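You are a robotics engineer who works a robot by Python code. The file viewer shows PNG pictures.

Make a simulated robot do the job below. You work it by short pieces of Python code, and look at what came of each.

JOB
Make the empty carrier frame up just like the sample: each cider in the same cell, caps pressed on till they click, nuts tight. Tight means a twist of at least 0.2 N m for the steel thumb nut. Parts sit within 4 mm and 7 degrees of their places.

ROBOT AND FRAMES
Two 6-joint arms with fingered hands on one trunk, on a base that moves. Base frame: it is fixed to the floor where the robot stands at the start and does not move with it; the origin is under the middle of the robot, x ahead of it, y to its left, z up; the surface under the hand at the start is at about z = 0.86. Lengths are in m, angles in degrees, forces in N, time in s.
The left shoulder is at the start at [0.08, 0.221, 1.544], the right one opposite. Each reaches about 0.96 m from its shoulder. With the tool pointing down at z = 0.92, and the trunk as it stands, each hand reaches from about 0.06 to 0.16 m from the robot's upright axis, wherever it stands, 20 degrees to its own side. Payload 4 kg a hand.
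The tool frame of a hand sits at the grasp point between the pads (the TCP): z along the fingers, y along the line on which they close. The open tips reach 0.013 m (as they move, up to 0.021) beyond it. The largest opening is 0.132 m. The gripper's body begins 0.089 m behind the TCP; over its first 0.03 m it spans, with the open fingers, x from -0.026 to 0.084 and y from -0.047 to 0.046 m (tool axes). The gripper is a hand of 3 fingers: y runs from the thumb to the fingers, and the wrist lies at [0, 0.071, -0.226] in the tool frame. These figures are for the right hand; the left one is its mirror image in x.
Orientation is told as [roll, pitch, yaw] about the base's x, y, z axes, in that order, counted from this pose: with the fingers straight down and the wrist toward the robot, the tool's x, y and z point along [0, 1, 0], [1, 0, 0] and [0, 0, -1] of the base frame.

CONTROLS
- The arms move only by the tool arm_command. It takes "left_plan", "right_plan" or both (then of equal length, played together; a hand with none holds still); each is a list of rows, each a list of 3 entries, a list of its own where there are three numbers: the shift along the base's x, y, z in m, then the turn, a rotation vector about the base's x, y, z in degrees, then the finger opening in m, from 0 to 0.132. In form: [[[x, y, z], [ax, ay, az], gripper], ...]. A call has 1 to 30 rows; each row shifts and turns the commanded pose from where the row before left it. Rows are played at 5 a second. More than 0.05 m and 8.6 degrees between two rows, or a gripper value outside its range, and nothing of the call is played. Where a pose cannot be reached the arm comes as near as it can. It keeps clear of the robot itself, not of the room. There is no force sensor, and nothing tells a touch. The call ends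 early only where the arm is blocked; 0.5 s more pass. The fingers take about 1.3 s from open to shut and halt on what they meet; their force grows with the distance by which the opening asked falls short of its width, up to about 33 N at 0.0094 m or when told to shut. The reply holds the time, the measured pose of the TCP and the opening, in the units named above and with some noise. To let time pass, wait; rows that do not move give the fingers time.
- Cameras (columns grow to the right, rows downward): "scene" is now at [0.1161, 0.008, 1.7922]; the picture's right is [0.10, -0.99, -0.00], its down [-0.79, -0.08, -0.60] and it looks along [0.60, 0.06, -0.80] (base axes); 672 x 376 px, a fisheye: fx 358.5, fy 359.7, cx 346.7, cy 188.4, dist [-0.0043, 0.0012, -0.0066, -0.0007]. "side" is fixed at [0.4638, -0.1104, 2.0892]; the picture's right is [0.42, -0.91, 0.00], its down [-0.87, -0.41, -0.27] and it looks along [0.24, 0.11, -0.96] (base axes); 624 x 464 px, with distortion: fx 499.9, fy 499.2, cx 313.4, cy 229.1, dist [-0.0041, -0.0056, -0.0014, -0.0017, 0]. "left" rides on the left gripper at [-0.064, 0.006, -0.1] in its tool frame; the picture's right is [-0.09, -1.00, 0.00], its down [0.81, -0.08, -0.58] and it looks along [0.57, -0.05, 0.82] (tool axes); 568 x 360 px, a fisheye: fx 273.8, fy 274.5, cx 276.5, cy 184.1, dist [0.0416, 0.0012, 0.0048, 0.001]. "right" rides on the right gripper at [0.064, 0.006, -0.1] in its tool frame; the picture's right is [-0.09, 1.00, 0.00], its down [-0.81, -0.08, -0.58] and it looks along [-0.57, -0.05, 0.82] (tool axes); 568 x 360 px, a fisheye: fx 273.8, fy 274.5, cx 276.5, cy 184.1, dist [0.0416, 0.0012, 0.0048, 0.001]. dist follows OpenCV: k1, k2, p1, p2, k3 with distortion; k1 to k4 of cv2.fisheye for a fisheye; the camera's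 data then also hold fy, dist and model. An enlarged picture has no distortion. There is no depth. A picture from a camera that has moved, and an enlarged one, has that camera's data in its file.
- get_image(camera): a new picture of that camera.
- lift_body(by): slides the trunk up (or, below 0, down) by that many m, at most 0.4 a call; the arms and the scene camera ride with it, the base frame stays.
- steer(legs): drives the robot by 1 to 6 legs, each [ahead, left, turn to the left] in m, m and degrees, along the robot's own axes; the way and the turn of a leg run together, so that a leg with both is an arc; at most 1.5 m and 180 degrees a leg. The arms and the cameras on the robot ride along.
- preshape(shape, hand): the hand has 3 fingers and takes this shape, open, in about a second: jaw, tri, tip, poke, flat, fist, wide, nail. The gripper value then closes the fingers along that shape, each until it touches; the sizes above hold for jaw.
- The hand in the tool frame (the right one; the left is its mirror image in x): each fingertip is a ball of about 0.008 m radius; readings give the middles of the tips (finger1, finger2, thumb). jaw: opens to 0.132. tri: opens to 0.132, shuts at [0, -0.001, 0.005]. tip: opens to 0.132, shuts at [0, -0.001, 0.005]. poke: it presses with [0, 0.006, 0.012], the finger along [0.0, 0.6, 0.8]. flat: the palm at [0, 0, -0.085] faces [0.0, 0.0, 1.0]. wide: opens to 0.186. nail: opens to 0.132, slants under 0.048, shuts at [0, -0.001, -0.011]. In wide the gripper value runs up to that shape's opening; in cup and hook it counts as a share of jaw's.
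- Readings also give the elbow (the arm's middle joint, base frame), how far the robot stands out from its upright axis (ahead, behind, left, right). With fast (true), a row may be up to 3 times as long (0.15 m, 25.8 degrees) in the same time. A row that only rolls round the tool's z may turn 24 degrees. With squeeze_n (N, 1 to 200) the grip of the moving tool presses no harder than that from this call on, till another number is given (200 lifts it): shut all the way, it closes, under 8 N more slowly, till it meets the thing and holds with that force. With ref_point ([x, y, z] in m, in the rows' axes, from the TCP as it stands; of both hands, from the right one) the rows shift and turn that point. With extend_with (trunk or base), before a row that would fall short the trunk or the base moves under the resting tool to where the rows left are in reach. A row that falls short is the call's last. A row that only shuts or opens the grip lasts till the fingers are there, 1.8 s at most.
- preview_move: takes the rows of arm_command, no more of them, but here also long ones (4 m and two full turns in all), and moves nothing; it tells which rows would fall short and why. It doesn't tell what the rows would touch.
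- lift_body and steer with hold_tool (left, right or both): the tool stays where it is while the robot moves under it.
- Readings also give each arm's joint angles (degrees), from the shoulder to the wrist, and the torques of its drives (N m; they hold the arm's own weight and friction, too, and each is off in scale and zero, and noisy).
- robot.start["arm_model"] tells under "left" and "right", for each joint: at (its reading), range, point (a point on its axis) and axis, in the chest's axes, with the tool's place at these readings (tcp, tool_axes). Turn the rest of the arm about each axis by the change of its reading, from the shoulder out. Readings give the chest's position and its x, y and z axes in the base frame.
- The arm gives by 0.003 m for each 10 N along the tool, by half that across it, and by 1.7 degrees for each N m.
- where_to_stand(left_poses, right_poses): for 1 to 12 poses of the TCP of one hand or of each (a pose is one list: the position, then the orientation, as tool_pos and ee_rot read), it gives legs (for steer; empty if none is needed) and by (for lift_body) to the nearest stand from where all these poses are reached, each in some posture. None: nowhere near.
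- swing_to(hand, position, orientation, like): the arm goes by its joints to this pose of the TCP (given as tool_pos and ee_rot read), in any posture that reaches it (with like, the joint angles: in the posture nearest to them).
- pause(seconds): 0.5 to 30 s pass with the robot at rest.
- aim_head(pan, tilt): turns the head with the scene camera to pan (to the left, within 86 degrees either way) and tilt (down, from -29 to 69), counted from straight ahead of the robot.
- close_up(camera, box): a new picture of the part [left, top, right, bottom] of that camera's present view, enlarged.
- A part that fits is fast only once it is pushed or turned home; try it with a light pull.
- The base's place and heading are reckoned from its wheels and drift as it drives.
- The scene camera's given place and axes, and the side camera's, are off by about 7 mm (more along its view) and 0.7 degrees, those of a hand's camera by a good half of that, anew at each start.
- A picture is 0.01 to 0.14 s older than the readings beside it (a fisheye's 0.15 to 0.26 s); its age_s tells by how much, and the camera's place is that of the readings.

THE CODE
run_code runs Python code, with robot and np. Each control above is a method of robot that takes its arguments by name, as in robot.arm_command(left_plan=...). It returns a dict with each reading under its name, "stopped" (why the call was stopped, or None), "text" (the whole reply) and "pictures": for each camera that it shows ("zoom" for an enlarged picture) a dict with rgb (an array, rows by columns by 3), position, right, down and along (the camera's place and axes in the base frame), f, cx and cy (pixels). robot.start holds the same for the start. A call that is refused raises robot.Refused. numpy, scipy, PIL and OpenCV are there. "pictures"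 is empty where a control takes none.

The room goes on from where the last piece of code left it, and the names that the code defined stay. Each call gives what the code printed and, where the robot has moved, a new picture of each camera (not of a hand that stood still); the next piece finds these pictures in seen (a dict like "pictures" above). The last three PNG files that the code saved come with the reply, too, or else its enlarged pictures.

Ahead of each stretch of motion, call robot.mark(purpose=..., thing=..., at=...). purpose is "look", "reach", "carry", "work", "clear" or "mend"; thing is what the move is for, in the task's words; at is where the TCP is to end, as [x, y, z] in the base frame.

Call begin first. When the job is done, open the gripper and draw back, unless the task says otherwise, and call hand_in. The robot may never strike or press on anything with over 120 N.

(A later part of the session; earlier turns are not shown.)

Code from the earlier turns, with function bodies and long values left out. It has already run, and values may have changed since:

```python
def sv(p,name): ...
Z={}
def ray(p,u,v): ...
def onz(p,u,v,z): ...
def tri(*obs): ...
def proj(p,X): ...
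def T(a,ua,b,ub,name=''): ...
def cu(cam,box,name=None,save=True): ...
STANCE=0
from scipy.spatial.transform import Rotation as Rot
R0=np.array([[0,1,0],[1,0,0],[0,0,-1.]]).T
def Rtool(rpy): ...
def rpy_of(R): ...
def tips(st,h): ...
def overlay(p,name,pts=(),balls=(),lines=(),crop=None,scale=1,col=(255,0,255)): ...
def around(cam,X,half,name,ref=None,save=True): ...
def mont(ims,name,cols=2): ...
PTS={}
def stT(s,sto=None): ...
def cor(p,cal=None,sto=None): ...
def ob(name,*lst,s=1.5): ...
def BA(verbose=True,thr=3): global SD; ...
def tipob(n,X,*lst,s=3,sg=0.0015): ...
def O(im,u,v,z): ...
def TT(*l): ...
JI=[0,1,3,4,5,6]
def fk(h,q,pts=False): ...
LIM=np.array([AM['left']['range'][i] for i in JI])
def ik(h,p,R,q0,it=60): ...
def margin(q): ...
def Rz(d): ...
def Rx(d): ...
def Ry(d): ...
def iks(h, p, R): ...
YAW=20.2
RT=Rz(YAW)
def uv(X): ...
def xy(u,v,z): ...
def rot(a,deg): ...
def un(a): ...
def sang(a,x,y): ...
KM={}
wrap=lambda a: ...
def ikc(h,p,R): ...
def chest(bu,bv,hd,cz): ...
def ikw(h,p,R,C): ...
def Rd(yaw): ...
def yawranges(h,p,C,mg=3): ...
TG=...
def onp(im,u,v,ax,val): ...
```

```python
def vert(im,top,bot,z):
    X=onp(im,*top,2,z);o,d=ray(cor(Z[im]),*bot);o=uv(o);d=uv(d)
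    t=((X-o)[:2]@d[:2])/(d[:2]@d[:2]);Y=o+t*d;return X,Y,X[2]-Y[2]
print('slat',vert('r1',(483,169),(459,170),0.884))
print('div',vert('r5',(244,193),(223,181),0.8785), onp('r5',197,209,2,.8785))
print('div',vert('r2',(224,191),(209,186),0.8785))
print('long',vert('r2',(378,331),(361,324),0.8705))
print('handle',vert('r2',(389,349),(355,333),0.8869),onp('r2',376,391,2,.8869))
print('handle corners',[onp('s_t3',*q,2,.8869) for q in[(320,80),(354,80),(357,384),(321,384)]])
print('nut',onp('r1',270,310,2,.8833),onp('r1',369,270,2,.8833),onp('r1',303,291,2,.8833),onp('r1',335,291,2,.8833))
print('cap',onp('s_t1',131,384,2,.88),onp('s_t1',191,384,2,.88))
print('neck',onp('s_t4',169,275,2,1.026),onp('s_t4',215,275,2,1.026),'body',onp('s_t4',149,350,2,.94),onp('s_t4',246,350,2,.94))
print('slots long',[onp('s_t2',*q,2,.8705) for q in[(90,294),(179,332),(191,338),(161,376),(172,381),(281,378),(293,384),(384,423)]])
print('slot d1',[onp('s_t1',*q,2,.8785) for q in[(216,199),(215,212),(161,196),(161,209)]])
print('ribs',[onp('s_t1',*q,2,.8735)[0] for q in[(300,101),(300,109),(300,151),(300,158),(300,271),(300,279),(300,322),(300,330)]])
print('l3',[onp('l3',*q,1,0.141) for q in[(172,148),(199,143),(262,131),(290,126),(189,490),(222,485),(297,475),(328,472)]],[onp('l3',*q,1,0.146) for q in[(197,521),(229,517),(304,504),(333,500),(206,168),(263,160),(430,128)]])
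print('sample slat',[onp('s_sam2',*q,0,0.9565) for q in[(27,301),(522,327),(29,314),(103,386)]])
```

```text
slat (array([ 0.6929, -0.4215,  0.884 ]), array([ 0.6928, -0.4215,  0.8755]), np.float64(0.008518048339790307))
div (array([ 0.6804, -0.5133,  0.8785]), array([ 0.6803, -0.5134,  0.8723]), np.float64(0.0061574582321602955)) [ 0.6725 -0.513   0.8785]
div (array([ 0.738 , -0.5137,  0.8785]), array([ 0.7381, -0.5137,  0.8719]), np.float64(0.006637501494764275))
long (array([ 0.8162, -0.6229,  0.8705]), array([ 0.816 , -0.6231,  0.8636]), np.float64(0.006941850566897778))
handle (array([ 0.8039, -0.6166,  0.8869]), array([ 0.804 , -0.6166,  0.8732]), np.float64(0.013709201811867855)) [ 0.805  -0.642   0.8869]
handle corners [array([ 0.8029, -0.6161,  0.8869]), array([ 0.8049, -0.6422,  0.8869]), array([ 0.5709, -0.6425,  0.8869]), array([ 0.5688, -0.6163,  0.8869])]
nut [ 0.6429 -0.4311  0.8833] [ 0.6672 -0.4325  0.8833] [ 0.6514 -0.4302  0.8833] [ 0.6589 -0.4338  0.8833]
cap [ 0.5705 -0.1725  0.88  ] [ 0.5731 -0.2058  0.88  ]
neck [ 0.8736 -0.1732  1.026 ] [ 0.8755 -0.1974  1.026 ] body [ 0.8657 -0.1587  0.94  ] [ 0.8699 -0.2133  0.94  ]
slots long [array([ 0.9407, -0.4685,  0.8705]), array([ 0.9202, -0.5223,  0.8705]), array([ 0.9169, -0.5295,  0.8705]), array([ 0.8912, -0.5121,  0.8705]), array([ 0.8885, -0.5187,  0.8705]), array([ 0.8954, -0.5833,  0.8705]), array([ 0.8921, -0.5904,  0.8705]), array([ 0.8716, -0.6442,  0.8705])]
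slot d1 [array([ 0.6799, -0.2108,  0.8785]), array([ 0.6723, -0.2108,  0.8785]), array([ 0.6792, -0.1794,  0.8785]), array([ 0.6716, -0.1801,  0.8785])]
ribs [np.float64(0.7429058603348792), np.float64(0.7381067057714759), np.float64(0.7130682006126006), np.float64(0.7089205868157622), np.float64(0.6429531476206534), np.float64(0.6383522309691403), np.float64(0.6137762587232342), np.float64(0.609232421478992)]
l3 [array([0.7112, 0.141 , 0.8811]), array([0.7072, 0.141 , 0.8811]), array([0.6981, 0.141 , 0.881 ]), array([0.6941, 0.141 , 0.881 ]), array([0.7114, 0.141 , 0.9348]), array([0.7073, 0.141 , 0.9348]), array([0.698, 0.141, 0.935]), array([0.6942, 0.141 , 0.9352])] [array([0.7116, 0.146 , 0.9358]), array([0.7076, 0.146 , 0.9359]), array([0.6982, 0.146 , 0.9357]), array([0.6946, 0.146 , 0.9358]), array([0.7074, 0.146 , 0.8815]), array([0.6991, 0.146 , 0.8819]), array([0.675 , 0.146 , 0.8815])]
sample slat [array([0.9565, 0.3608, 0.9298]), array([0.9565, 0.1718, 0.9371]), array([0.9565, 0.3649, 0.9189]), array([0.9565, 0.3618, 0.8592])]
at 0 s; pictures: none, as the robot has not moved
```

```python
from scipy.spatial.transform import Slerp
from scipy.ndimage import uniform_filter1d
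ST=dict(robot.start)
def w2r(p,R=None):
    Rs,ts=stT(STANCE);q=Rs.T@(RT@np.array(p,float)-ts)
    return q if R is None else (q,Rs.T@RT@R)
def r2w(p,R=None,s=None):
    Rs,ts=stT(STANCE if s is None else s);q=RT.T@(Rs@np.array(p,float)+ts)
    return q if R is None else (q,RT.T@Rs@R)
def pose(h,st=None): st=st or ST; return r2w(st[h+'_tool_pos'],Rtool(st[h+'_ee_rot']))
def qof(h,st=None): return np.array((st or ST)[h+'_joint angles'])[JI]
def Cw(st=None):
    st=st or ST;A=np.array(st['chest axes']).T;Uu,_,Vt=np.linalg.svd(A);p,R=r2w(st['chest position'],Uu@Vt);return R,p
def fkw(h,q,C):
    p,R,J=fk(h,q);return C[0]@p+C[1],C[0]@R,[(C[0]@a,C[0]@o+C[1]) for a,o in J]
def yawof(R): return np.degrees(np.arctan2(R[1,1],R[0,1]))
def hand_sph(h,g):
    s=1 if h=='right' else -1;dz=0.008*np.sin(np.pi*min(g,.132)/.132);S=[]
    for x,sy in[(.012,1),(-.012,1),(0,-1)]:
        k=[(.034,-.105,.013),(max(.03,g/2+.012),-.045+dz,.0115),(g/2+.011,-.018+dz,.009),(g/2+.008,.005+dz,.008)]
        k=np.array(k);k=np.vstack([k[0],(2*k[0]+k[1])/3,(k[0]+2*k[1])/3,k[1],(k[1]+k[2])/2,k[2],(k[2]+k[3])/2,k[3]])
        S+=[(x,sy*a,b,r) for a,b,r in k]
    S+=[(0,0,-.112,.029),(0,.005,-.138,.033),(0,.025,-.172,.033),(0,.048,-.2,.033),(0,.071,-.226,.047),(s*.073,.007,-.113,.016),(s*.045,.005,-.122,.012),(s*.06,.005,-.14,.008)]
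    return np.array(S)
def body_sph(h,p,R,g,q,C,held=None):
    S=hand_sph(h,g)
    if held is not None: S=np.vstack([S,held])
    W=np.c_[S[:,:3]@R.T+p,S[:,3]]
    if q is not None:
        J=fkw(h,q,C)[2];sh,el,f0,w=J[1][1],J[2][1],J[3][1],J[4][1]
        A=[(*el,.075),(*f0,.055)]+[(*(f0+(w-f0)*t),.036) for t in(.25,.45,.65,.82)]+[(*(sh+(el-sh)*t),.055) for t in(.3,.55,.8)]
        W=np.vstack([W,A])
    return W
def sd_box(c,hs,yaw=0):
    c=np.array(c,float);hs=np.array(hs,float);Rb=Rz(yaw)
    def f(P):
        q=np.abs((P-c)@Rb)-hs;return np.linalg.norm(np.maximum(q,0),axis=1)+np.minimum(q.max(1),0)
    return f
def sd_cyl(c,r,z0,z1):
    def f(P):
        q=np.c_[np.hypot(P[:,0]-c[0],P[:,1]-c[1])-r,np.abs(P[:,2]-(z0+z1)/2)-(z1-z0)/2];return np.linalg.norm(np.maximum(q,0),axis=1)+np.minimum(q.max(1),0)
    return f
def sd_bottle(c,z0=.865):
    fs=[sd_cyl(c,.0275,z0,z0+.115),sd_cyl(c,.021,z0,z0+.13),sd_cyl(c,.017,z0,z0+.166)];return lambda P:np.min([f(P) for f in fs],0)
FR=dict(c=np.array([0.6406,0.0503,0.862]),yaw=0.0)
def f2w(p): return FR['c']+Rz(FR['yaw'])@np.array(p,float)
def sd_wall(sg):
    def f(P):
        L=(P-FR['c'])@Rz(FR['yaw']);a=np.abs(L[:,0]);z=L[:,2]
        n=un([.214-.08,.06]);d2=np.max([a-.075,z-.214,(a-.015)*n[0]+(z-.214)*n[1]],0);d1=np.abs(L[:,1]-sg*.102)-.006
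        q=np.c_[d1,d2];w=np.linalg.norm(np.maximum(q,0),axis=1)+np.minimum(q.max(1),0)
        return np.minimum(w,sd_cyl((0,sg*.102),.003,.2,.238)(L))
    return f
ENV={'table':sd_box((.835,0,.432),(.314,1.2,.432)),'wall':sd_box((1.245,0,1),(.1,2,1.5)),'shelf':sd_box((1.05,.2,1.48),(.1,1,.04)),'bracket':sd_box((1.1,-.196,1.42),(.045,.012,.06)),
 'wallL':sd_wall(1),'wallR':sd_wall(-1),'sample':sd_box((1.026,.265,.99),(.078,.12,.135)),'pot':sd_cyl((.87,-.89),.15,.86,1.02),'bin':sd_box((.68,.42,.89),(.13,.25,.05))}
for n in['bR1','bY1','bR2','bG1','bY2','bG2']: ENV[n]=sd_bottle(uv(PTS[n]))
def clear(W,skip=()):
    o=[(float((d:=f(W[:,:3])-W[:,3]).min()),n,int(d.argmin())) for n,f in ENV.items() if n not in skip];return min(o)
def sphd(A,B):
    D=np.linalg.norm(A[:,None,:3]-B[None,:,:3],axis=2)-A[:,None,3]-B[None,:,3];i=np.unravel_index(D.argmin(),D.shape);return float(D.min()),int(i[0]),int(i[1])
VM,WM=0.046,8.0
SUB=8
def dense(start,wps):
    # wps: dicts p,R,g,v (speed share) or 'path' (list of (p,R)); returns arrays at SUB samples a row
    P=[start[0]];Q=[Rot.from_matrix(start[1]).as_quat()];G=[start[2]];p0,R0_,g0=start
    for w in wps:
        v=w.get('v',1);g1=w.get('g',g0)
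        pts=w['path'] if 'path' in w else [(np.array(w.get('p',p0),float),w.get('R',R0_))]
        ps=np.array([p0]+[a for a,b in pts]);rs=Rot.from_matrix([R0_]+[b for a,b in pts])
        c=np.maximum(np.linalg.norm(np.diff(ps,axis=0),axis=1)/VM,np.degrees((rs[1:]*rs[:-1].inv()).magnitude())/w.get('wm',WM))/v+1e-9
        cs=np.r_[0,np.cumsum(c)];L=max(cs[-1],w.get('n',0));n=max(1,int(np.ceil(L*SUB)));t=np.minimum(np.arange(1,n+1)/n*cs[-1],cs[-1])
        P+=list(np.stack([np.interp(t,cs,ps[:,k]) for k in range(3)],1));Q+=list(Slerp(cs,rs)(t).as_quat());G+=list(g0+(g1-g0)*np.arange(1,n+1)/n)
        p0,R0_,g0=ps[-1],pts[-1][1],g1
    Q=np.array(Q)
    for i in range(1,len(Q)):
        if Q[i]@Q[i-1]<0: Q[i]*=-1
    return np.c_[np.array(P),Q,G]
def smooth(D,blend):
    k=int(blend*SUB)//2*2+1
    if k<3: return D
    E=np.vstack([np.repeat(D[:1],k//2,0),D,np.repeat(D[-1:],k//2,0)]);E=uniform_filter1d(E,k,axis=0,mode='nearest');E[0]=D[0];E[-1]=D[-1];return E
def sample(D,N):
    t=np.linspace(0,len(D)-1,N+1);E=np.stack([np.interp(t,np.arange(len(D)),D[:,k]) for k in range(8)],1)
    return [(e[:3],Rot.from_quat(e[3:7]).as_matrix(),e[7]) for e in E]
def jpath(h,qs,C,end=None,start=None,n=30):
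    qs=np.array(qs,float);out=[]
    for i in range(len(qs)-1):
        for t in np.arange(0 if i==0 else 1,n+1)/n: out.append(fkw(h,qs[i]+(qs[i+1]-qs[i])*t,C)[:2])
    N=len(out)-1;e0=e1=np.zeros(6)
    df=lambda a,b:np.r_[a[0]-b[0],Rot.from_matrix(a[1]@b[1].T).as_rotvec()]
    if start is not None: e0=df(start,out[0])
    if end is not None: e1=df(end,out[-1])
    res=[]
    for i,(p,R) in enumerate(out):
        e=e0+(e1-e0)*i/N;res.append((p+e[:3],Rot.from_rotvec(e[3:]).as_matrix()@R))
    return res[1:]
def near_ik(h,p,R,C,q):
    s=ikw(h,p,R,C)
    if not s: return None
    best=None
    for x in s:
        x=x.copy()
        for k in(3,5): x[k]=q[k]+wrap(x[k]-q[k])
        d=np.abs(x-q).sum()
        if best is None or d<best[0]: best=(d,x)
    return best[1]
CMD={h:[np.array(ST[h+'_tool_pos']),Rtool(ST[h+'_ee_rot']),0.132] for h in('left','right')}   # commanded pose, robot's frame
HELD={'left':None,'right':None}
def cmd(h): p,R=r2w(*CMD[h][:2]);return p,R,CMD[h][2]
def plan(blend=2,starts=None,**wp):
    D={h:smooth(dense((starts or {}).get(h) or cmd(h),w),blend) for h,w in wp.items()}
    N=max(int(np.ceil((len(d)-1)/SUB)) for d in D.values())
    return {h:sample(d,max(N,1)) for h,d in D.items()}
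def check(PL,C=None,q0=None,skip=(),vb=True,other=True):
    C=C or Cw();N=len(next(iter(PL.values())));SP={};out={}
    for h in('left','right'):
        q=np.array((q0 or {}).get(h,qof(h)),float)
        if h not in PL:
            if other: p,R,g=cmd(h);SP[h]=[body_sph(h,p,R,g,q,C,HELD[h])]*(2*N-1)
            continue
        L=PL[h];L2=[L[0]]
        for a,b in zip(L[:-1],L[1:]): L2+=[((a[0]+b[0])/2,Rot.from_matrix([a[1],b[1]]).mean().as_matrix(),(a[2]+b[2])/2),b]
        mg=(99,);cl=(9,);stp=0;SP[h]=[];qs=[]
        for i,(p,R,g) in enumerate(L2):
            qn=near_ik(h,p,R,C,q)
            if qn is None: mg=(-999,i/2);qn=q
            elif i>0:
                m=np.minimum(qn-LIM[:,0],LIM[:,1]-qn);m[2]=min(m[2],qn[2]-12);mg=min(mg,(round(float(m.min()),1),i/2,'j%d'%m.argmin()));stp=max(stp,2*np.abs(qn-q).max())
            q=qn;W=body_sph(h,p,R,g,q,C,HELD[h]);SP[h].append(W);c=clear(W,skip);cl=min(cl,(round(c[0],4),c[1],c[2],i/2));qs.append(q)
        out[h]=dict(mg=mg,cl=cl,step=stp,q=q,qs=qs)
        if vb: print(h,'rows',N-1,'margin',mg,'clear',cl,'maxstep %.0f'%stp,'q',q.round(0))
    if len(SP)==2:
        d=min((*sphd(a,b),i/2) for i,(a,b) in enumerate(zip(SP['left'],SP['right'])));out['aa']=d
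        if vb: print('arm-arm',np.round(d,4))
    return out
def torows(L):
    Lr=[(*w2r(p,R),g) for p,R,g in L]
    return [[(b[0]-a[0]).tolist(),np.degrees(Rot.from_matrix(b[1]@a[1].T).as_rotvec()).tolist(),float(np.clip(b[2],0,0.132))] for a,b in zip(Lr[:-1],Lr[1:])],Lr
def upd(r):
    global ST; ST=dict(ST);ST.update({k:v for k,v in r.items() if k!='pictures'});return r
def show(hs=('left','right')):
    for h in hs:
        p,R=pose(h);pc,Rc,g=cmd(h)
        print(h,'p',p,'yaw %.1f'%yawof(R),'z',R[:,2].round(3),'err mm',((p-pc)*1000).round(1),'deg',np.degrees(Rot.from_matrix(R@Rc.T).as_rotvec()).round(1),'g',ST[h+'_grip_width'],'q',qof(h))
def preview(PL):
    rows={h+'_plan':torows(L)[0][:30] for h,L in PL.items()};r=robot.preview_move(**rows);print(r['text'][:600])
def go(PL,vb=True,**kw):
    RR={h:torows(L) for h,L in PL.items()};N=len(next(iter(RR.values()))[0]);nc=int(np.ceil(N/30));cuts=np.linspace(0,N,nc+1).round().astype(int)
    for a,b in zip(cuts[:-1],cuts[1:]):
        r=upd(robot.arm_command(**{h+'_plan':x[0][a:b] for h,x in RR.items()},**kw))
        for h,x in RR.items(): CMD[h]=list(x[1][b])
        if r['stopped']:
            print('STOPPED:',r['stopped']);print(r['text'][:900])
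            for h in RR: CMD[h][:2]=[np.array(ST[h+'_tool_pos']),Rtool(ST[h+'_ee_rot'])]
            show(PL.keys());raise RuntimeError('stopped')
    if vb: show(PL.keys())
    return r
def mark(purpose,thing,p): robot.mark(purpose=purpose,thing=thing,at=[float(x) for x in w2r(p)])
show();C=Cw()
for h in('left','right'):
    p,R,g=cmd(h);print(clear(body_sph(h,p,R,g,qof(h),C)),fkw(h,qof(h),C)[0]-p)
```

```text
left p [ 0.6825 -0.0255  0.9854] yaw -20.2 z [ 0.  0. -1.] err mm [0. 0. 0.] deg [0. 0. 0.] g 0.132 q [  -0.8   50.1   26.1    0.6 -116.1    0.8]
right p [ 0.5341 -0.4273  0.9854] yaw -20.3 z [-0.002  0.001 -1.   ] err mm [0. 0. 0.] deg [0. 0. 0.] g 0.1317 q [  -0.4   50.1   26.1    0.3 -116.1    0.4]
(0.009904151096607108, 'wallR', 24) [-0.0049  0.0015  0.0018]
(0.10827085331635694, 'table', 7) [-0.0043  0.0016  0.0018]
at 0 s; pictures: none, as the robot has not moved
```

```python
def plateR(thZ):
    Zp=np.array([np.cos(np.radians(thZ)),np.sin(np.radians(thZ)),0]);Yp=np.array([0,0,-1.]);return np.stack([np.cross(Yp,Zp),Yp,Zp],1)
def RgR(s): y=np.array([0,0,s*1.]);z=np.array([0,1.,0]);return np.stack([np.cross(y,z),y,z],1)   # s=+1 fingers on the top edge
def RgL(s): y=np.array([0,s*1.,0]);z=np.array([0,0,-1.]);return np.stack([np.cross(y,z),y,z],1)   # s=+1 fingers on the under face
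PLT={'long':dict(c=np.array([.8782,-.5453,.8675]),th=-21.2,L=.189,t=.006),'slat1':dict(c=np.array([.7835,-.3807,.874]),th=96,L=.189,t=.008),
'slat2':dict(c=np.array([1.0382,-.589,.869]),th=173.3,L=.189,t=.008),'div1':dict(c=np.array([.6756,-.1798,.8755]),th=90,L=.1235,t=.006),'div2':dict(c=np.array([.6763,-.544,.8755]),th=-90,L=.1235,t=.006)}
def valid(h,p,R,C,mg=2):
    return [q for q in ikw(h,p,R,C) if margin(q)>mg and q[2]>16]
def jcost(h,qa,qb,C):
    L=[fkw(h,qa+(qb-qa)*t,C)[:2] for t in np.linspace(0,1,5)]
    return sum(max(np.linalg.norm(a[0]-b[0])/VM,np.degrees(np.arccos(np.clip((np.trace(a[1].T@b[1])-1)/2,-1,1)))/WM) for a,b in zip(L[:-1],L[1:]))
def ho_poses(x,sR,sL,xR,xL):
    P=x[:3];Rp=Rz(x[3]-90)@Rx(x[4])@Ry(x[5])
    return (P+Rp@[xR,-.018,0],Rp@RgR(sR)),(P+Rp@[xL,0,.031-.012],Rp@RgL(sL)),Rp
def ho_cost(x,sR,sL,xR,xL,qR0,qL0,C,full=False):
    (pR,RR),(pL,RL),Rp=ho_poses(x,sR,sL,xR,xL)
    a=valid('right',pR,RR,C,8);b=valid('left',pL,RL,C,8)
    a=[q for q in a if abs(q[4])>15];b=[q for q in b if abs(q[4])>15]
    if not a or not b: return 1e3
    if not valid('right',pR-RR[:,2]*.04,RR,C,4) or not valid('left',pL-RL[:,2]*.045,RL,C,4): return 1e3
    qa=min(a,key=lambda q:np.abs(q-qR0).sum());qb=min(b,key=lambda q:np.abs(q-qL0).sum())
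    cR=max(jcost('right',qR0,qa,C),np.abs(qa-qR0).max()/14);cL=max(jcost('left',qL0,qb,C),np.abs(qb-qL0).max()/14)
    A=body_sph('right',pR,RR,.062,qa,C);B=body_sph('left',pL,RL,.02,qb,C)
    d=min(sphd(A[24:],B)[0],sphd(A,B[24:])[0]);e=min(clear(A)[0],clear(B)[0])
    c=cR+cL+max(cR,cL)*.5+max(0,.025-d)*2000+max(0,.04-e)*2000+max(0,1.03-x[2])*300+(x[4]/40)**2+(x[5]/25)**2
    if full: return dict(c=round(c,1),cR=round(cR,1),cL=round(cL,1),d=round(d,3),e=round(e,3),qR=qa,qL=qb)
    return c
def ho_opt(sR,sL,xR,xL,qR0,qL0,C,n=1500,seed=0):
    rg=np.random.default_rng(seed);lo=np.array([.5,-.45,1.03,-180,-60,-30]);hi=np.array([.78,.0,1.25,180,60,30])
    X=rg.uniform(lo,hi,(n,6));cs=np.array([ho_cost(x,sR,sL,xR,xL,qR0,qL0,C) for x in X]);best=None
    for i in np.argsort(cs)[:2]:
        x,c=X[i],cs[i];sg=(hi-lo)*np.array([.12,.12,.12,.05,.1,.1])
        for k in range(260):
            y=x+rg.normal(size=6)*sg*(1-k/290);y[:3]=np.clip(y[:3],lo[:3],hi[:3]);cy=ho_cost(y,sR,sL,xR,xL,qR0,qL0,C)
            if cy<c: x,c=y,cy
        if best is None or c<best[1]: best=(x,c)
    return best[0],ho_cost(best[0],sR,sL,xR,xL,qR0,qL0,C,True)
import time
C=chest(.17,-.29,30,1.56);t0=time.time()
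qL180=valid('left',(.62,.04,1.10),Rd(172),C)[0];print(qL180)
for nm,sR,xR,xL in[('long',-1,-.045,0),('slat1',1,-.045,.01),('slat2',1,.045,-.01)]:
    Rp=plateR(PLT[nm]['th']);R=Rp@RgR(sR);p=PLT[nm]['c']+Rp@[xR,-.018,0]
    if nm=='slat2': p=p+[-.13,0,0]
    qs=valid('right',p+[0,0,.06],R,C,0);print(nm,'pick yaw',yawof(R),[q.round() for q in qs])
    if not qs: continue
    for sL in(1,-1):
        x,i=ho_opt(sR,sL,xR,xL,qs[0],qL180,C,n=900);print('  sL',sL,x.round(2),{k:(v.round() if k[0]=='q' else float(v)) for k,v in i.items()} if isinstance(i,dict) else i)
print(time.time()-t0)
```

```text
[-15.4925  11.8949 105.6591  14.4664 -80.0772 159.8486]
long pick yaw 158.79999999999998 [array([  34.,   16.,   74.,  -14.,  -52., -158.])]
  sL 1 [  0.52  -0.08   1.03 105.7   -2.03   7.58] {'c': 36.6, 'cR': 18.7, 'cL': 8.5, 'd': 0.065, 'e': 0.046, 'qR': array([  -0.,  -14.,   73.,  -48.,   95., -118.]), 'qL': array([ -21.,    5.,  105.,   45., -106.,  114.])}
  sL -1 [  0.71  -0.18   1.14 -38.   -30.06  -8.14] {'c': 21.9, 'cR': 10.3, 'cL': 5.8, 'd': 0.065, 'e': 0.041, 'qR': array([ -37.,   15.,   79., -100.,  -99., -103.]), 'qL': array([-42.,  51.,  50.,  10., -94., 160.])}
slat1 pick yaw 96.00000000000001 [array([  12.,    3.,   92.,  -40., -101.,  -83.]), array([ 12.,   3.,  92., 140., 101.,  97.])]
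  sL 1 [  0.75  -0.02   1.07 146.71 -30.12  10.74] {'c': 19.6, 'cR': 8.9, 'cL': 5.6, 'd': 0.064, 'e': 0.052, 'qR': array([  -0.,   38.,   53.,   15., -107., -107.]), 'qL': array([ -9.,  24.,  74.,  65., -67., 117.])}
  sL -1 [  0.72  -0.25   1.11 -20.23  14.55 -40.25] {'c': 33.3, 'cR': 16.0, 'cL': 6.6, 'd': 0.064, 'e': 0.047, 'qR': array([ -34.,    5.,   72.,  -69., -105.,   68.]), 'qL': array([-31.,  25.,  79.,  54., -63., 164.])}
slat2 pick yaw 173.3 []
34.71098494529724
at 0 s; pictures: none, as the robot has not moved
```

```python
CZ=ST['chest position'][2];C1=chest(.17,-.29,30,CZ)
qL180=valid('left',(.70,.035,1.03),Rd(180),C1)[0];print(qL180)
Rp=plateR(96);pR=PLT['slat1']['c']+Rp@[.03,-.018,0]
qR0=valid('right',pR+[0,0,.08],Rp@RgR(1),C1)[0];print(qR0)
x,i=ho_opt(1,1,.03,-.018,qR0,qL180,C1,n=1500);print(x.round(3),i)
HO1=x
```

```text
[-19.3316  20.8461  83.7815   7.526  -65.2943 168.6326]
[  13.5739   14.7113   82.9354  -40.3632 -102.5437  -86.9443]
[  0.779  -0.098   1.096 145.079 -36.02   13.326] {'c': np.float64(20.0), 'cR': np.float64(8.0), 'cL': np.float64(6.9), 'd': 0.061, 'e': 0.065, 'qR': array([   3.7945,   50.6348,   38.2735,    8.8092, -103.4687, -108.7315]), 'qL': array([-18.047 ,  22.5362,  80.4195,  67.6558, -62.4559, 123.351 ])}
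at 0 s; pictures: none, as the robot has not moved
```

```python
def ho_opt(sR,sL,xR,xL,qR0,qL0,C,n=1500,seed=0,lo=(.5,-.42,1.03,-180,-50,-25),hi=(.72,-.17,1.22,180,50,25)):
    rg=np.random.default_rng(seed);lo=np.array(lo,float);hi=np.array(hi,float)
    X=rg.uniform(lo,hi,(n,6));cs=np.array([ho_cost(x,sR,sL,xR,xL,qR0,qL0,C) for x in X]);best=None
    for i in np.argsort(cs)[:3]:
        x,c=X[i],cs[i];sg=(hi-lo)*np.array([.12,.12,.12,.05,.1,.1])
        for k in range(260):
            y=x+rg.normal(size=6)*sg*(1-k/290);y[[0,1,2,4,5]]=np.clip(y,lo,hi)[[0,1,2,4,5]];cy=ho_cost(y,sR,sL,xR,xL,qR0,qL0,C)
            if cy<c: x,c=y,cy
        if best is None or c<best[1]: best=(x,c)
    return best[0],ho_cost(best[0],sR,sL,xR,xL,qR0,qL0,C,True)
x,i=ho_opt(1,1,.03,-.018,qR0,qL180,C1);print(x.round(3),i);HO1=x
(pR,RR),(pL,RL),Rp=ho_poses(x,1,1,.03,-.018)
pLs=pL-RL[:,2]*.07+[0,0,.03];qLs=near_ik('left',pLs,RL,C1,i['qL']);print('left standby',pLs,qLs)
pRs=np.array([.78,-.39,1.10]);qRs=valid('right',pRs,Rd(110),C1);print(qRs);qRs=qRs[0]
# sweep of the drive
def drive_states(b0,b1,n=25):
    th=np.radians(b1[2]-b0[2]);Jm=np.array([[0,-1],[1,0]]);Vm=lambda t:np.eye(2) if abs(t)<1e-9 else np.sin(t)/t*np.eye(2)+(1-np.cos(t))/t*Jm
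    leg=np.linalg.solve(Vm(th),Rz(b0[2])[:2,:2].T@(np.array(b1[:2])-b0[:2]))
    return leg,[(*(np.array(b0[:2])+Rz(b0[2])[:2,:2]@Vm(th*s)@leg*s),b0[2]+np.degrees(th*s)) for s in np.linspace(0,1,n)]
leg,BS=drive_states((0,0,-YAW),(.17,-.29,30));print('leg',leg)
for b in BS[::3]:
    Cc=chest(*b,CZ);o=[]
    for h,q in(('left',qLs),('right',qRs)):
        p,R,_=fkw(h,q,Cc);o+=[p.round(2),clear(body_sph(h,p,R,.07,q,Cc))]
    sup=b[0]+.29*abs(np.cos(np.radians(b[2])))+.25*abs(np.sin(np.radians(b[2])))
    print(np.round(b,2),round(sup,3),o)
```

```text
[  0.719  -0.17    1.053 135.476 -37.794  -2.656] {'c': np.float64(20.7), 'cR': np.float64(8.3), 'cL': np.float64(7.3), 'd': 0.061, 'e': 0.044, 'qR': array([   9.2912,   23.8857,   79.7503,   12.3595, -106.8657, -113.3528]), 'qL': array([-28.3028,   6.5149,  94.3419,  63.5256, -49.5106, 113.7859])}
left standby [ 0.6646 -0.1479  1.1524] [-24.144    4.616  111.2231  57.0515 -60.4298 127.2631]
[array([  13.7887,   11.246 ,  109.6844,  -43.3689, -110.9314, -113.5824]), array([ 13.7887,  11.246 , 109.6844, 136.6262, 110.9215,  66.4177])]
leg [ 0.1493 -0.3134]
[  0.    0.  -20.2] 0.358 [array([ 0.43, -0.29,  1.15]), (0.21890104984347702, 'wallR', 28), array([ 0.31, -0.53,  1.1 ]), (0.2756451929434577, 'table', 15)]
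[  0.01  -0.04 -13.92] 0.348 [array([ 0.46, -0.28,  1.15]), (0.20416309576429054, 'wallR', 29), array([ 0.38, -0.54,  1.1 ]), (0.24347057292062424, 'table', 15)]
[ 0.02 -0.08 -7.65] 0.338 [array([ 0.5 , -0.27,  1.15]), (0.1926572585423949, 'wallR', 28), array([ 0.44, -0.54,  1.1 ]), (0.22225038065286867, 'table', 15)]
[ 0.03 -0.13 -1.38] 0.329 [array([ 0.53, -0.26,  1.15]), (0.17625087712654897, 'wallR', 29), array([ 0.5 , -0.53,  1.1 ]), (0.2150285576967223, 'table', 15)]
[ 0.05 -0.16  4.9 ] 0.363 [array([ 0.56, -0.24,  1.15]), (0.15069076190931194, 'wallR', 11), array([ 0.56, -0.51,  1.1 ]), (0.21502855769424895, 'table', 23)]
[ 0.08 -0.2  11.18] 0.41 [array([ 0.59, -0.22,  1.15]), (0.1232879608368568, 'wallR', 11), array([ 0.62, -0.49,  1.1 ]), (0.21502855769424895, 'table', 23)]
[ 0.1  -0.23 17.45] 0.456 [array([ 0.62, -0.2 ,  1.15]), (0.10347274075870971, 'wallR', 11), array([ 0.68, -0.46,  1.1 ]), (0.19237979570152028, 'bR1', 15)]
[ 0.14 -0.26 23.73] 0.502 [array([ 0.64, -0.18,  1.15]), (0.07828292140641968, 'wallR', 12), array([ 0.73, -0.43,  1.1 ]), (0.13866323740915512, 'bR1', 15)]
[ 0.17 -0.29 30.  ] 0.546 [array([ 0.66, -0.15,  1.15]), (0.054519755902400456, 'wallR', 13), array([ 0.78, -0.39,  1.1 ]), (0.0885809361290133, 'bR1', 15)]
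at 0 s; pictures: none, as the robot has not moved
```

```python
C=Cw();pl,Rl,_=cmd('left');pr,Rr,_=cmd('right')
ax=Rl[:,0]
w1=(pl+[0.002,0.018,0.05],rot(-ax,7)@Rl);w2=(pl+[-0.005,0.03,0.12],Rz(12)@rot(-ax,16)@Rl);w3=(pl+[-0.04,0.02,0.18],Rz(35)@rot(-ax,22)@Rl)
q=qof('left')
for w in(w1,w2,w3): q=near_ik('left',*w,C,q);print(q.round(1))
wl=[dict(p=w1[0],R=w1[1],v=.6),dict(p=w2[0],R=w2[1],v=.9),dict(p=w3[0],R=w3[1]),dict(path=jpath('left',[q,qLs],C,start=w3),g=.04)]
wr=[dict(path=jpath('right',[qof('right'),(qof('right')+qRs)/2+[0,4,0,0,8,0],qRs],C,start=(pr,Rr)),g=.085)]
PL=plan(left=wl,right=wr);o=check(PL)
for k in range(0,len(PL['left']),2): print(k,PL['left'][k][0],PL['right'][k][0],np.round(clear(body_sph('left',*PL['left'][k],None,C))[0],3))
preview(PL)
```

```text
[   0.8   38.7   56.6   -0.6 -128.3   -1. ]
[   1.9   31.9   80.8    5.9 -136.2   13.5]
[  -1.7   28.3   97.8   16.5 -139.5   48. ]
left rows 22 margin (-999, 0.0) clear (0.0099, 'wallR', 24, 0.0) maxstep 18 q [-24.   5. 111.  57. -60. 127.]
right rows 22 margin (-999, 0.5) clear (0.1083, 'table', 7, 0.0) maxstep 21 q [  14.   11.  110.  -43. -111. -114.]
arm-arm [ 0.1631 19.     36.     22.    ]
0 [ 0.6825 -0.0255  0.9854] [ 0.5341 -0.4273  0.9854] 0.01
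2 [ 0.6834 -0.0169  1.0093] [ 0.5403 -0.4342  0.9872] 0.024
4 [ 0.6814 -0.0024  1.0654] [ 0.5542 -0.4525  0.9942] 0.054
6 [0.6686 0.0018 1.1199] [ 0.5645 -0.4726  1.0059] 0.051
8 [ 0.6472 -0.0086  1.1548] [ 0.5683 -0.4924  1.0214] 0.055
10 [ 0.6317 -0.0596  1.1464] [ 0.5649 -0.5117  1.0399] 0.057
12 [ 0.6059 -0.1183  1.1319] [ 0.5472 -0.5283  1.0566] 0.032
14 [ 0.5704 -0.1692  1.1249] [ 0.5027 -0.5367  1.0643] 0.068
16 [ 0.5298 -0.2123  1.1248] [ 0.4452 -0.5398  1.0718] 0.131
18 [ 0.4874 -0.2482  1.1314] [ 0.3861 -0.5389  1.0827] 0.187
20 [ 0.4456 -0.277   1.1442] [ 0.3334 -0.5349  1.0949] 0.209
22 [ 0.4259 -0.289   1.1523] [ 0.3136 -0.5328  1.1   ] 0.219
left hand would fall short: row 1, 2, 3, 4, 5, 6, 7, 8, 9 (row 1: joint 5 at its end (1 is at the shoulder); short by 0.006 m and 1.0 degrees; another posture of the arm reaches the last pose; with extend_with the robot looks for a place from which the rows are in reach)
left fingertips at the last pose, as now bent (base frame): [[0.492, -0.067, 1.105], [0.469, -0.074, 1.104], [0.512, -0.183, 1.197]]
right fingertips at the last pose, as now bent (base frame): [[0.476, -0.317, 1.097], [0.5, -0.321, 1.097], [0.462, -0.466, 1.098]]
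at 0 s; pictures: scene, side
```

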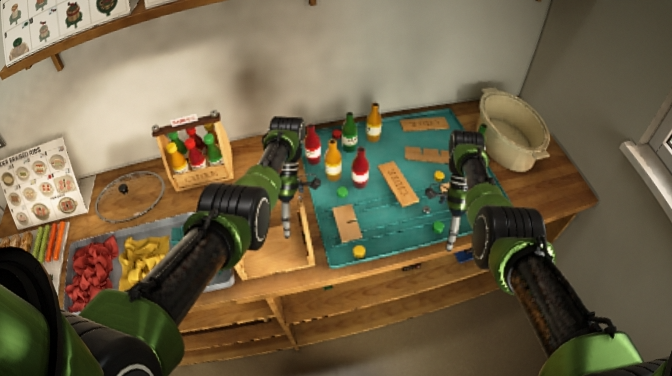

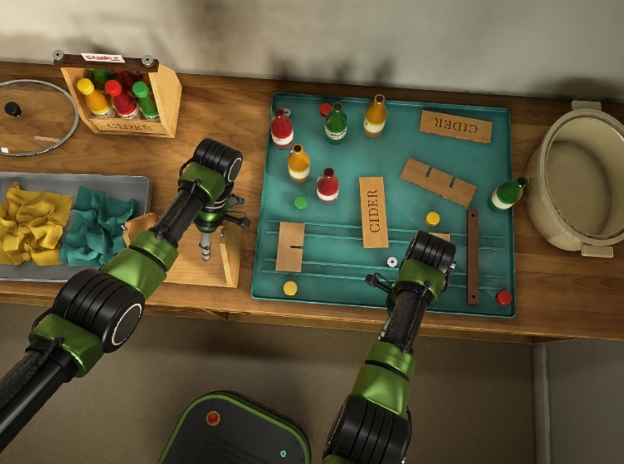

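```python
OFF={'left':np.zeros(3),'right':np.zeros(3)}
def fkw(h,q,C):
    p,R,J=fk(h,q);return C[0]@(p+OFF[h])+C[1],C[0]@R,[(C[0]@a,C[0]@(o+OFF[h])+C[1]) for a,o in J]
def ikw(h,p,R,C): return ikc(h,C[0].T@(np.array(p)-C[1])-OFF[h],C[0].T@R)
def sync():
    C=Cw()
    for h in OFF: OFF[h]+=C[0].T@(pose(h)[0]-fkw(h,qof(h),C)[0])
sync();print(OFF)
q0=qof('left')
via=[q0,q0+[2.2,4.5,1.5,1,1,2],q0+[2.5,7,10,6,3,12],q0+[-3,-2,35,22,16,45],qLs]
wl=[dict(path=jpath('left',via[:2],C,start=(pl,Rl)),v=.7),dict(path=jpath('left',via[1:],C),g=.04)]
q0r=qof('right')
wr=[dict(path=jpath('right',[q0r,(q0r+qRs)/2+[0,3,0,0,6,0],qRs],C,start=(pr,Rr)),g=.085)]
PL=plan(left=wl,right=wr);o=check(PL)
for k in range(0,len(PL['left']),1): print(k,PL['left'][k][0],PL['right'][k][0],np.round(clear(body_sph('left',*PL['left'][k],o['left']['qs'][2*k],C))[0],3),o['left']['qs'][2*k].round(),o['right']['qs'][2*k].round())
preview(PL)
```

```text
{'left': array([ 0.0051,  0.0003, -0.0018]), 'right': array([ 0.0046, -0.    , -0.0018])}
left rows 23 margin (-0.9, 0.5, 'j4') clear (0.0099, 'wallR', 24, 0.0) maxstep 8 q [-24.   5. 111.  57. -60. 127.]
right rows 23 margin (-0.7, 0.5, 'j4') clear (0.1083, 'table', 7, 0.0) maxstep 7 q [  14.   11.  110.  -43. -111. -114.]
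arm-arm [ 0.1635 19.     36.     23.    ]
0 [ 0.6825 -0.0255  0.9854] [ 0.5341 -0.4273  0.9854] 0.01 [  -1.   50.   26.    1. -116.    1.] [  -0.   51.   25.    0. -116.    1.]
1 [ 0.6886 -0.0255  0.9906] [ 0.5355 -0.4289  0.9856] 0.016 [  -1.   51.   26.    1. -116.    1.] [  -0.   50.   26.    0. -116.   -0.]
2 [ 0.7053 -0.0253  1.0052] [ 0.5388 -0.4332  0.9865] 0.027 [   0.   52.   27.    1. -116.    2.] [  -0.   50.   28.   -1. -116.   -3.]
3 [ 0.7285 -0.0251  1.0264] [ 0.5438 -0.4401  0.9883] 0.03 [   1.   53.   28.    1. -115.    3.] [   0.   48.   31.   -2. -115.   -6.]
4 [ 0.7544 -0.0294  1.0524] [ 0.5497 -0.4491  0.9912] 0.027 [   1.   55.   30.    3. -115.    5.] [   1.   47.   35.   -4. -115.  -11.]
5 [ 0.7822 -0.0386  1.0839] [ 0.5545 -0.4583  0.995 ] 0.045 [   2.   56.   33.    5. -114.    9.] [   2.   45.   38.   -6. -114.  -16.]
6 [ 0.804  -0.0525  1.1105] [ 0.5579 -0.4673  0.9998] 0.07 [   1.   56.   37.    7. -113.   14.] [   2.   44.   42.   -8. -113.  -22.]
7 [ 0.8164 -0.072   1.1277] [ 0.5599 -0.4763  1.0053] 0.088 [   0.   55.   42.   11. -110.   21.] [   3.   42.   46.  -10. -112.  -27.]
8 [ 0.8223 -0.094   1.1415] [ 0.5603 -0.4851  1.0116] 0.106 [  -1.   53.   48.   14. -107.   28.] [   4.   41.   50.  -12. -111.  -32.]
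9 [ 0.8242 -0.1156  1.1571] [ 0.5591 -0.4939  1.0186] 0.119 [  -2.   51.   53.   18. -105.   35.] [   4.   39.   54.  -14. -111.  -37.]
10 [ 0.8208 -0.1371  1.1714] [ 0.5563 -0.5026  1.0262] 0.122 [  -3.   49.   59.   21. -102.   42.] [   5.   38.   58.  -17. -110.  -43.]
11 [ 0.8064 -0.1592  1.173 ] [ 0.5517 -0.5111  1.0343] 0.121 [ -5.  46.  64.  25. -98.  50.] [   6.   36.   62.  -19. -109.  -48.]
12 [ 0.7814 -0.181   1.1621] [ 0.5429 -0.5186  1.0415] 0.114 [ -7.  42.  69.  28. -94.  58.] [   6.   34.   66.  -21. -108.  -54.]
13 [ 0.7522 -0.2009  1.1505] [ 0.5291 -0.5247  1.0475] 0.117 [ -9.  37.  74.  31. -91.  66.] [   7.   32.   71.  -23. -108.  -60.]
14 [ 0.7206 -0.2188  1.1408] [ 0.5101 -0.5293  1.0521] 0.128 [-11.  33.  78.  34. -87.  74.] [   8.   30.   75.  -26. -108.  -67.]
15 [ 0.6869 -0.2346  1.1332] [ 0.4868 -0.5326  1.0563] 0.129 [-13.  29.  83.  38. -83.  81.] [   9.   27.   80.  -28. -109.  -73.]
16 [ 0.6518 -0.2485  1.128 ] [ 0.4616 -0.5352  1.0612] 0.135 [-14.  26.  87.  41. -80.  88.] [  10.   24.   85.  -31. -109.  -80.]
17 [ 0.6155 -0.2605  1.1252] [ 0.4351 -0.5369  1.0668] 0.147 [-16.  22.  91.  44. -76.  95.] [  10.   22.   90.  -33. -110.  -87.]
18 [ 0.5786 -0.2705  1.125 ] [ 0.4081 -0.5377  1.0732] 0.163 [-18.  18.  96.  46. -73. 102.] [  11.   19.   95.  -36. -110.  -93.]
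19 [ 0.5412 -0.2785  1.1274] [ 0.3811 -0.5376  1.0801] 0.179 [-19.  15. 100.  49. -70. 108.] [  12.   17.  100.  -38. -110. -100.]
20 [ 0.5038 -0.2844  1.1327] [ 0.3548 -0.5367  1.0873] 0.176 [-21.  11. 104.  52. -67. 115.] [  13.   14.  104.  -40. -111. -106.]
21 [ 0.4668 -0.2883  1.1406] [ 0.3348 -0.5356  1.0931] 0.195 [-22.   8. 108.  55. -64. 121.] [  13.   13.  107.  -42. -111. -110.]
22 [ 0.4403 -0.2901  1.1476] [ 0.3225 -0.5348  1.0968] 0.209 [-24.   5. 110.  56. -61. 126.] [  14.   12.  109.  -43. -111. -113.]
23 [ 0.4308 -0.2905  1.1505] [ 0.3179 -0.5344  1.0982] 0.214 [-24.   5. 111.  57. -60. 127.] [  14.   11.  110.  -43. -111. -114.]
every row is in reach
left fingertips at the last pose, as now bent (base frame): [[0.497, -0.067, 1.103], [0.475, -0.074, 1.102], [0.517, -0.183, 1.195]]
right fingertips at the last pose, as now bent (base frame): [[0.48, -0.316, 1.095], [0.504, -0.32, 1.095], [0.467, -0.465, 1.096]]
at 0 s; pictures: scene, side
```

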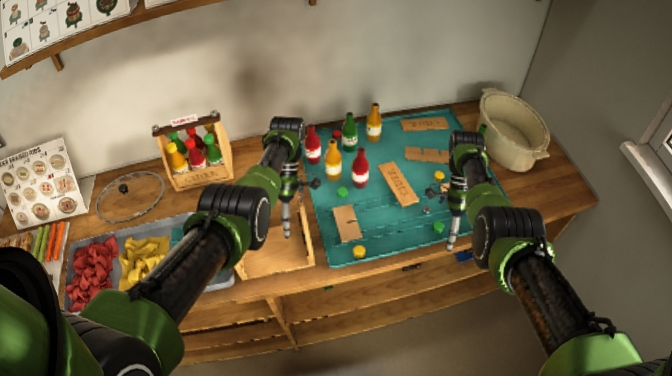

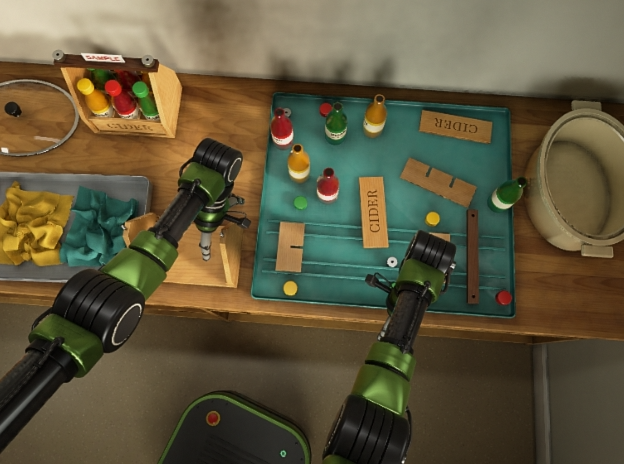

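```python
mark('reach','first side slat',PL['right'][-1][0])
r=go(PL);print(r['text'])
```

```text
left p [ 0.4265 -0.2894  1.1513] yaw 85.4 z [-0.006 -0.615 -0.788] err mm [-4.2  1.1  0.8] deg [-0.1  0.1  0. ] g 0.0397 q [-24.2   4.  111.8  57.1 -60.3 127.3]
right p [ 0.3159 -0.5325  1.0997] yaw 59.7 z [-0.002  0.007 -1.   ] err mm [-2.1  1.9  1.5] deg [ 0.4  0.1 -0.1] g 0.0847 q [  13.8   11.   110.   -43.2 -111.2 -113.6]
clock: 6.0
left_tool_pos: [0.5002, -0.1243, 1.1513]
left_ee_rot: [-2.5, 37.9, 105.6]
left_grip_width: 0.0397
left_shape: jaw
left_fingertips: [[-0.0125, 0.027, 0.0051], [0.0117, 0.0278, 0.0056], [-0.001, -0.0296, 0.0038]]
left_joint angles: [-24.2, 4.0, 0.0, 111.8, 57.1, -60.3, 127.3]
left_joint torques: [-0.15, 11.75, 0.25, 8.48, 0.58, 0.59, -0.03]
left_elbow: [0.1389, 0.1933, 1.1734]
right_tool_pos: [0.4803, -0.3907, 1.0997]
right_ee_rot: [0.3, -0.3, 79.9]
right_grip_width: 0.0847
right_shape: jaw
right_fingertips: [[0.0121, 0.0494, 0.0048], [-0.0122, 0.0515, 0.0047], [0.0, -0.0514, 0.0033]]
right_joint angles: [13.8, 11.0, 0.0, 110.0, -43.2, -111.2, -113.6]
right_joint torques: [-0.39, 12.05, -0.98, 6.84, -0.57, 0.22, -0.29]
right_elbow: [0.1866, -0.2481, 1.1816]
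left joints allow a turn about the tool's z of: [80.0, -30.0]
right joints allow a turn about the tool's z of: [0.0, -70.0]
trunk travel left (down, up): [-0.796, 0.044]
robot x, y, heading: [0.0009, 0.003, -0.1]
stands out: [0.56, 0.29, 0.315, 0.468]
chest position: [0.0045, -0.0009, 1.5433]
chest axes: [[1.0, 0.0, -0.0021], [0.0, 1.0, 0.0007], [0.0021, -0.0007, 1.0]]
head pan, tilt: [5.8, 52.8]
at 6 s; pictures: scene, right, left, side
```

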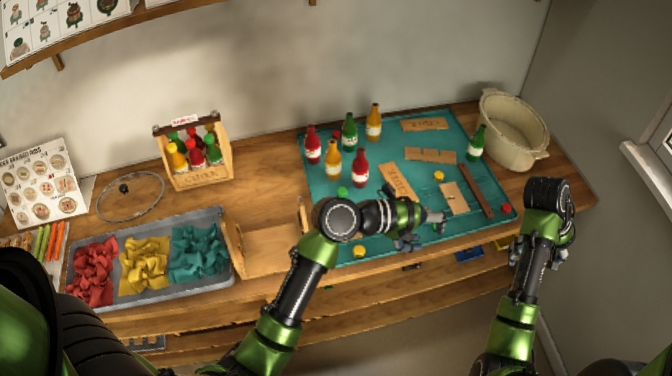

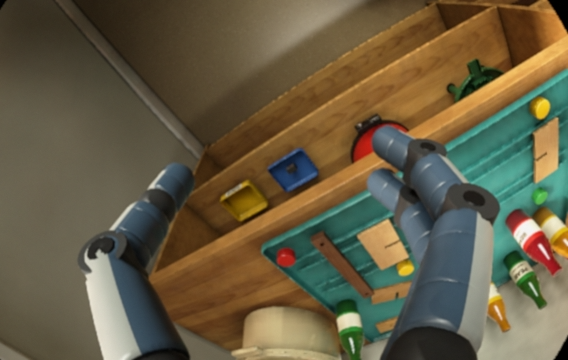

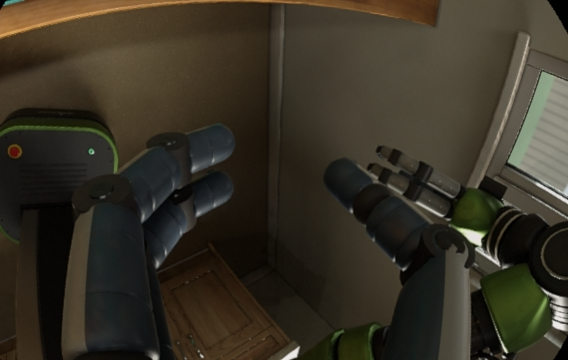

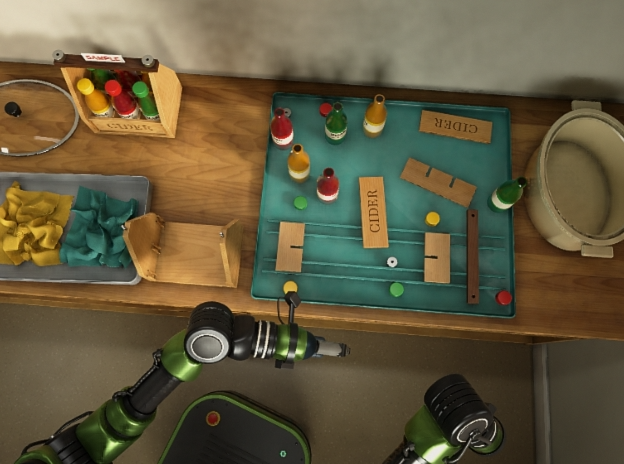

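```python
ST1=dict(ST)
for h in CMD: CMD[h][:2]=[np.array(ST[h+'_tool_pos']),Rtool(ST[h+'_ee_rot'])]
cu('side',[120,205,245,297],'s_fr4')
cu('scene',[212,192,322,290],'c_fr4')
cu('right',[255,215,450,340],'r6')
cu('side',[265,295,365,370],'s_lh',False);cu('scene',[385,185,465,265],'c_lh',False);cu('right',[440,60,568,345],'r7',False)
```

```text
at 6 s; pictures: s_fr4.png, c_fr4.png, r6.png
```

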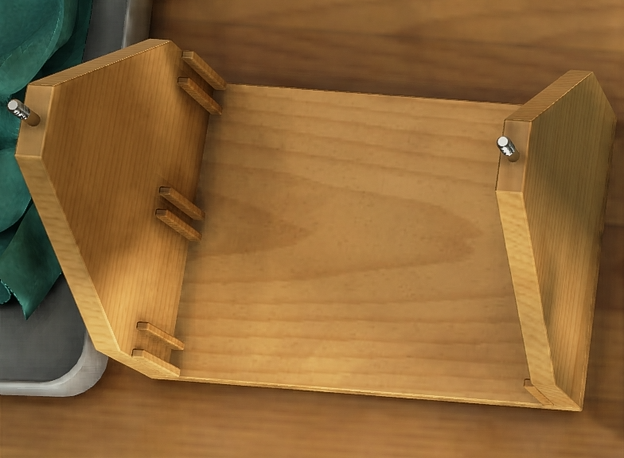

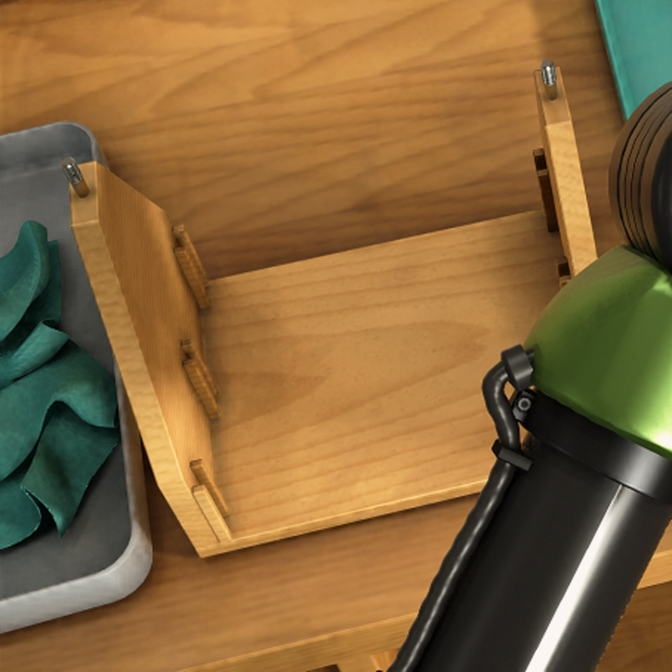

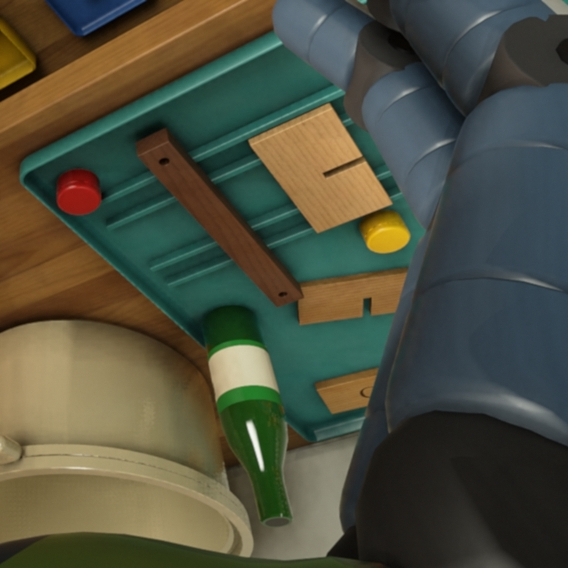

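```python
tl=tips(ST,'left')
overlay(cor(Z['s_lh']),'o1',balls=[(t,.008) for t in tl]);overlay(cor(Z['c_lh']),'o2',balls=[(t,.008) for t in tl])
overlay(cor(Z['r7']),'o3',pts=[PTS[n] for n in PTS if n[0] in'bcd'])
```

```text
at 6 s; pictures: o1.png, o2.png, o3.png
```

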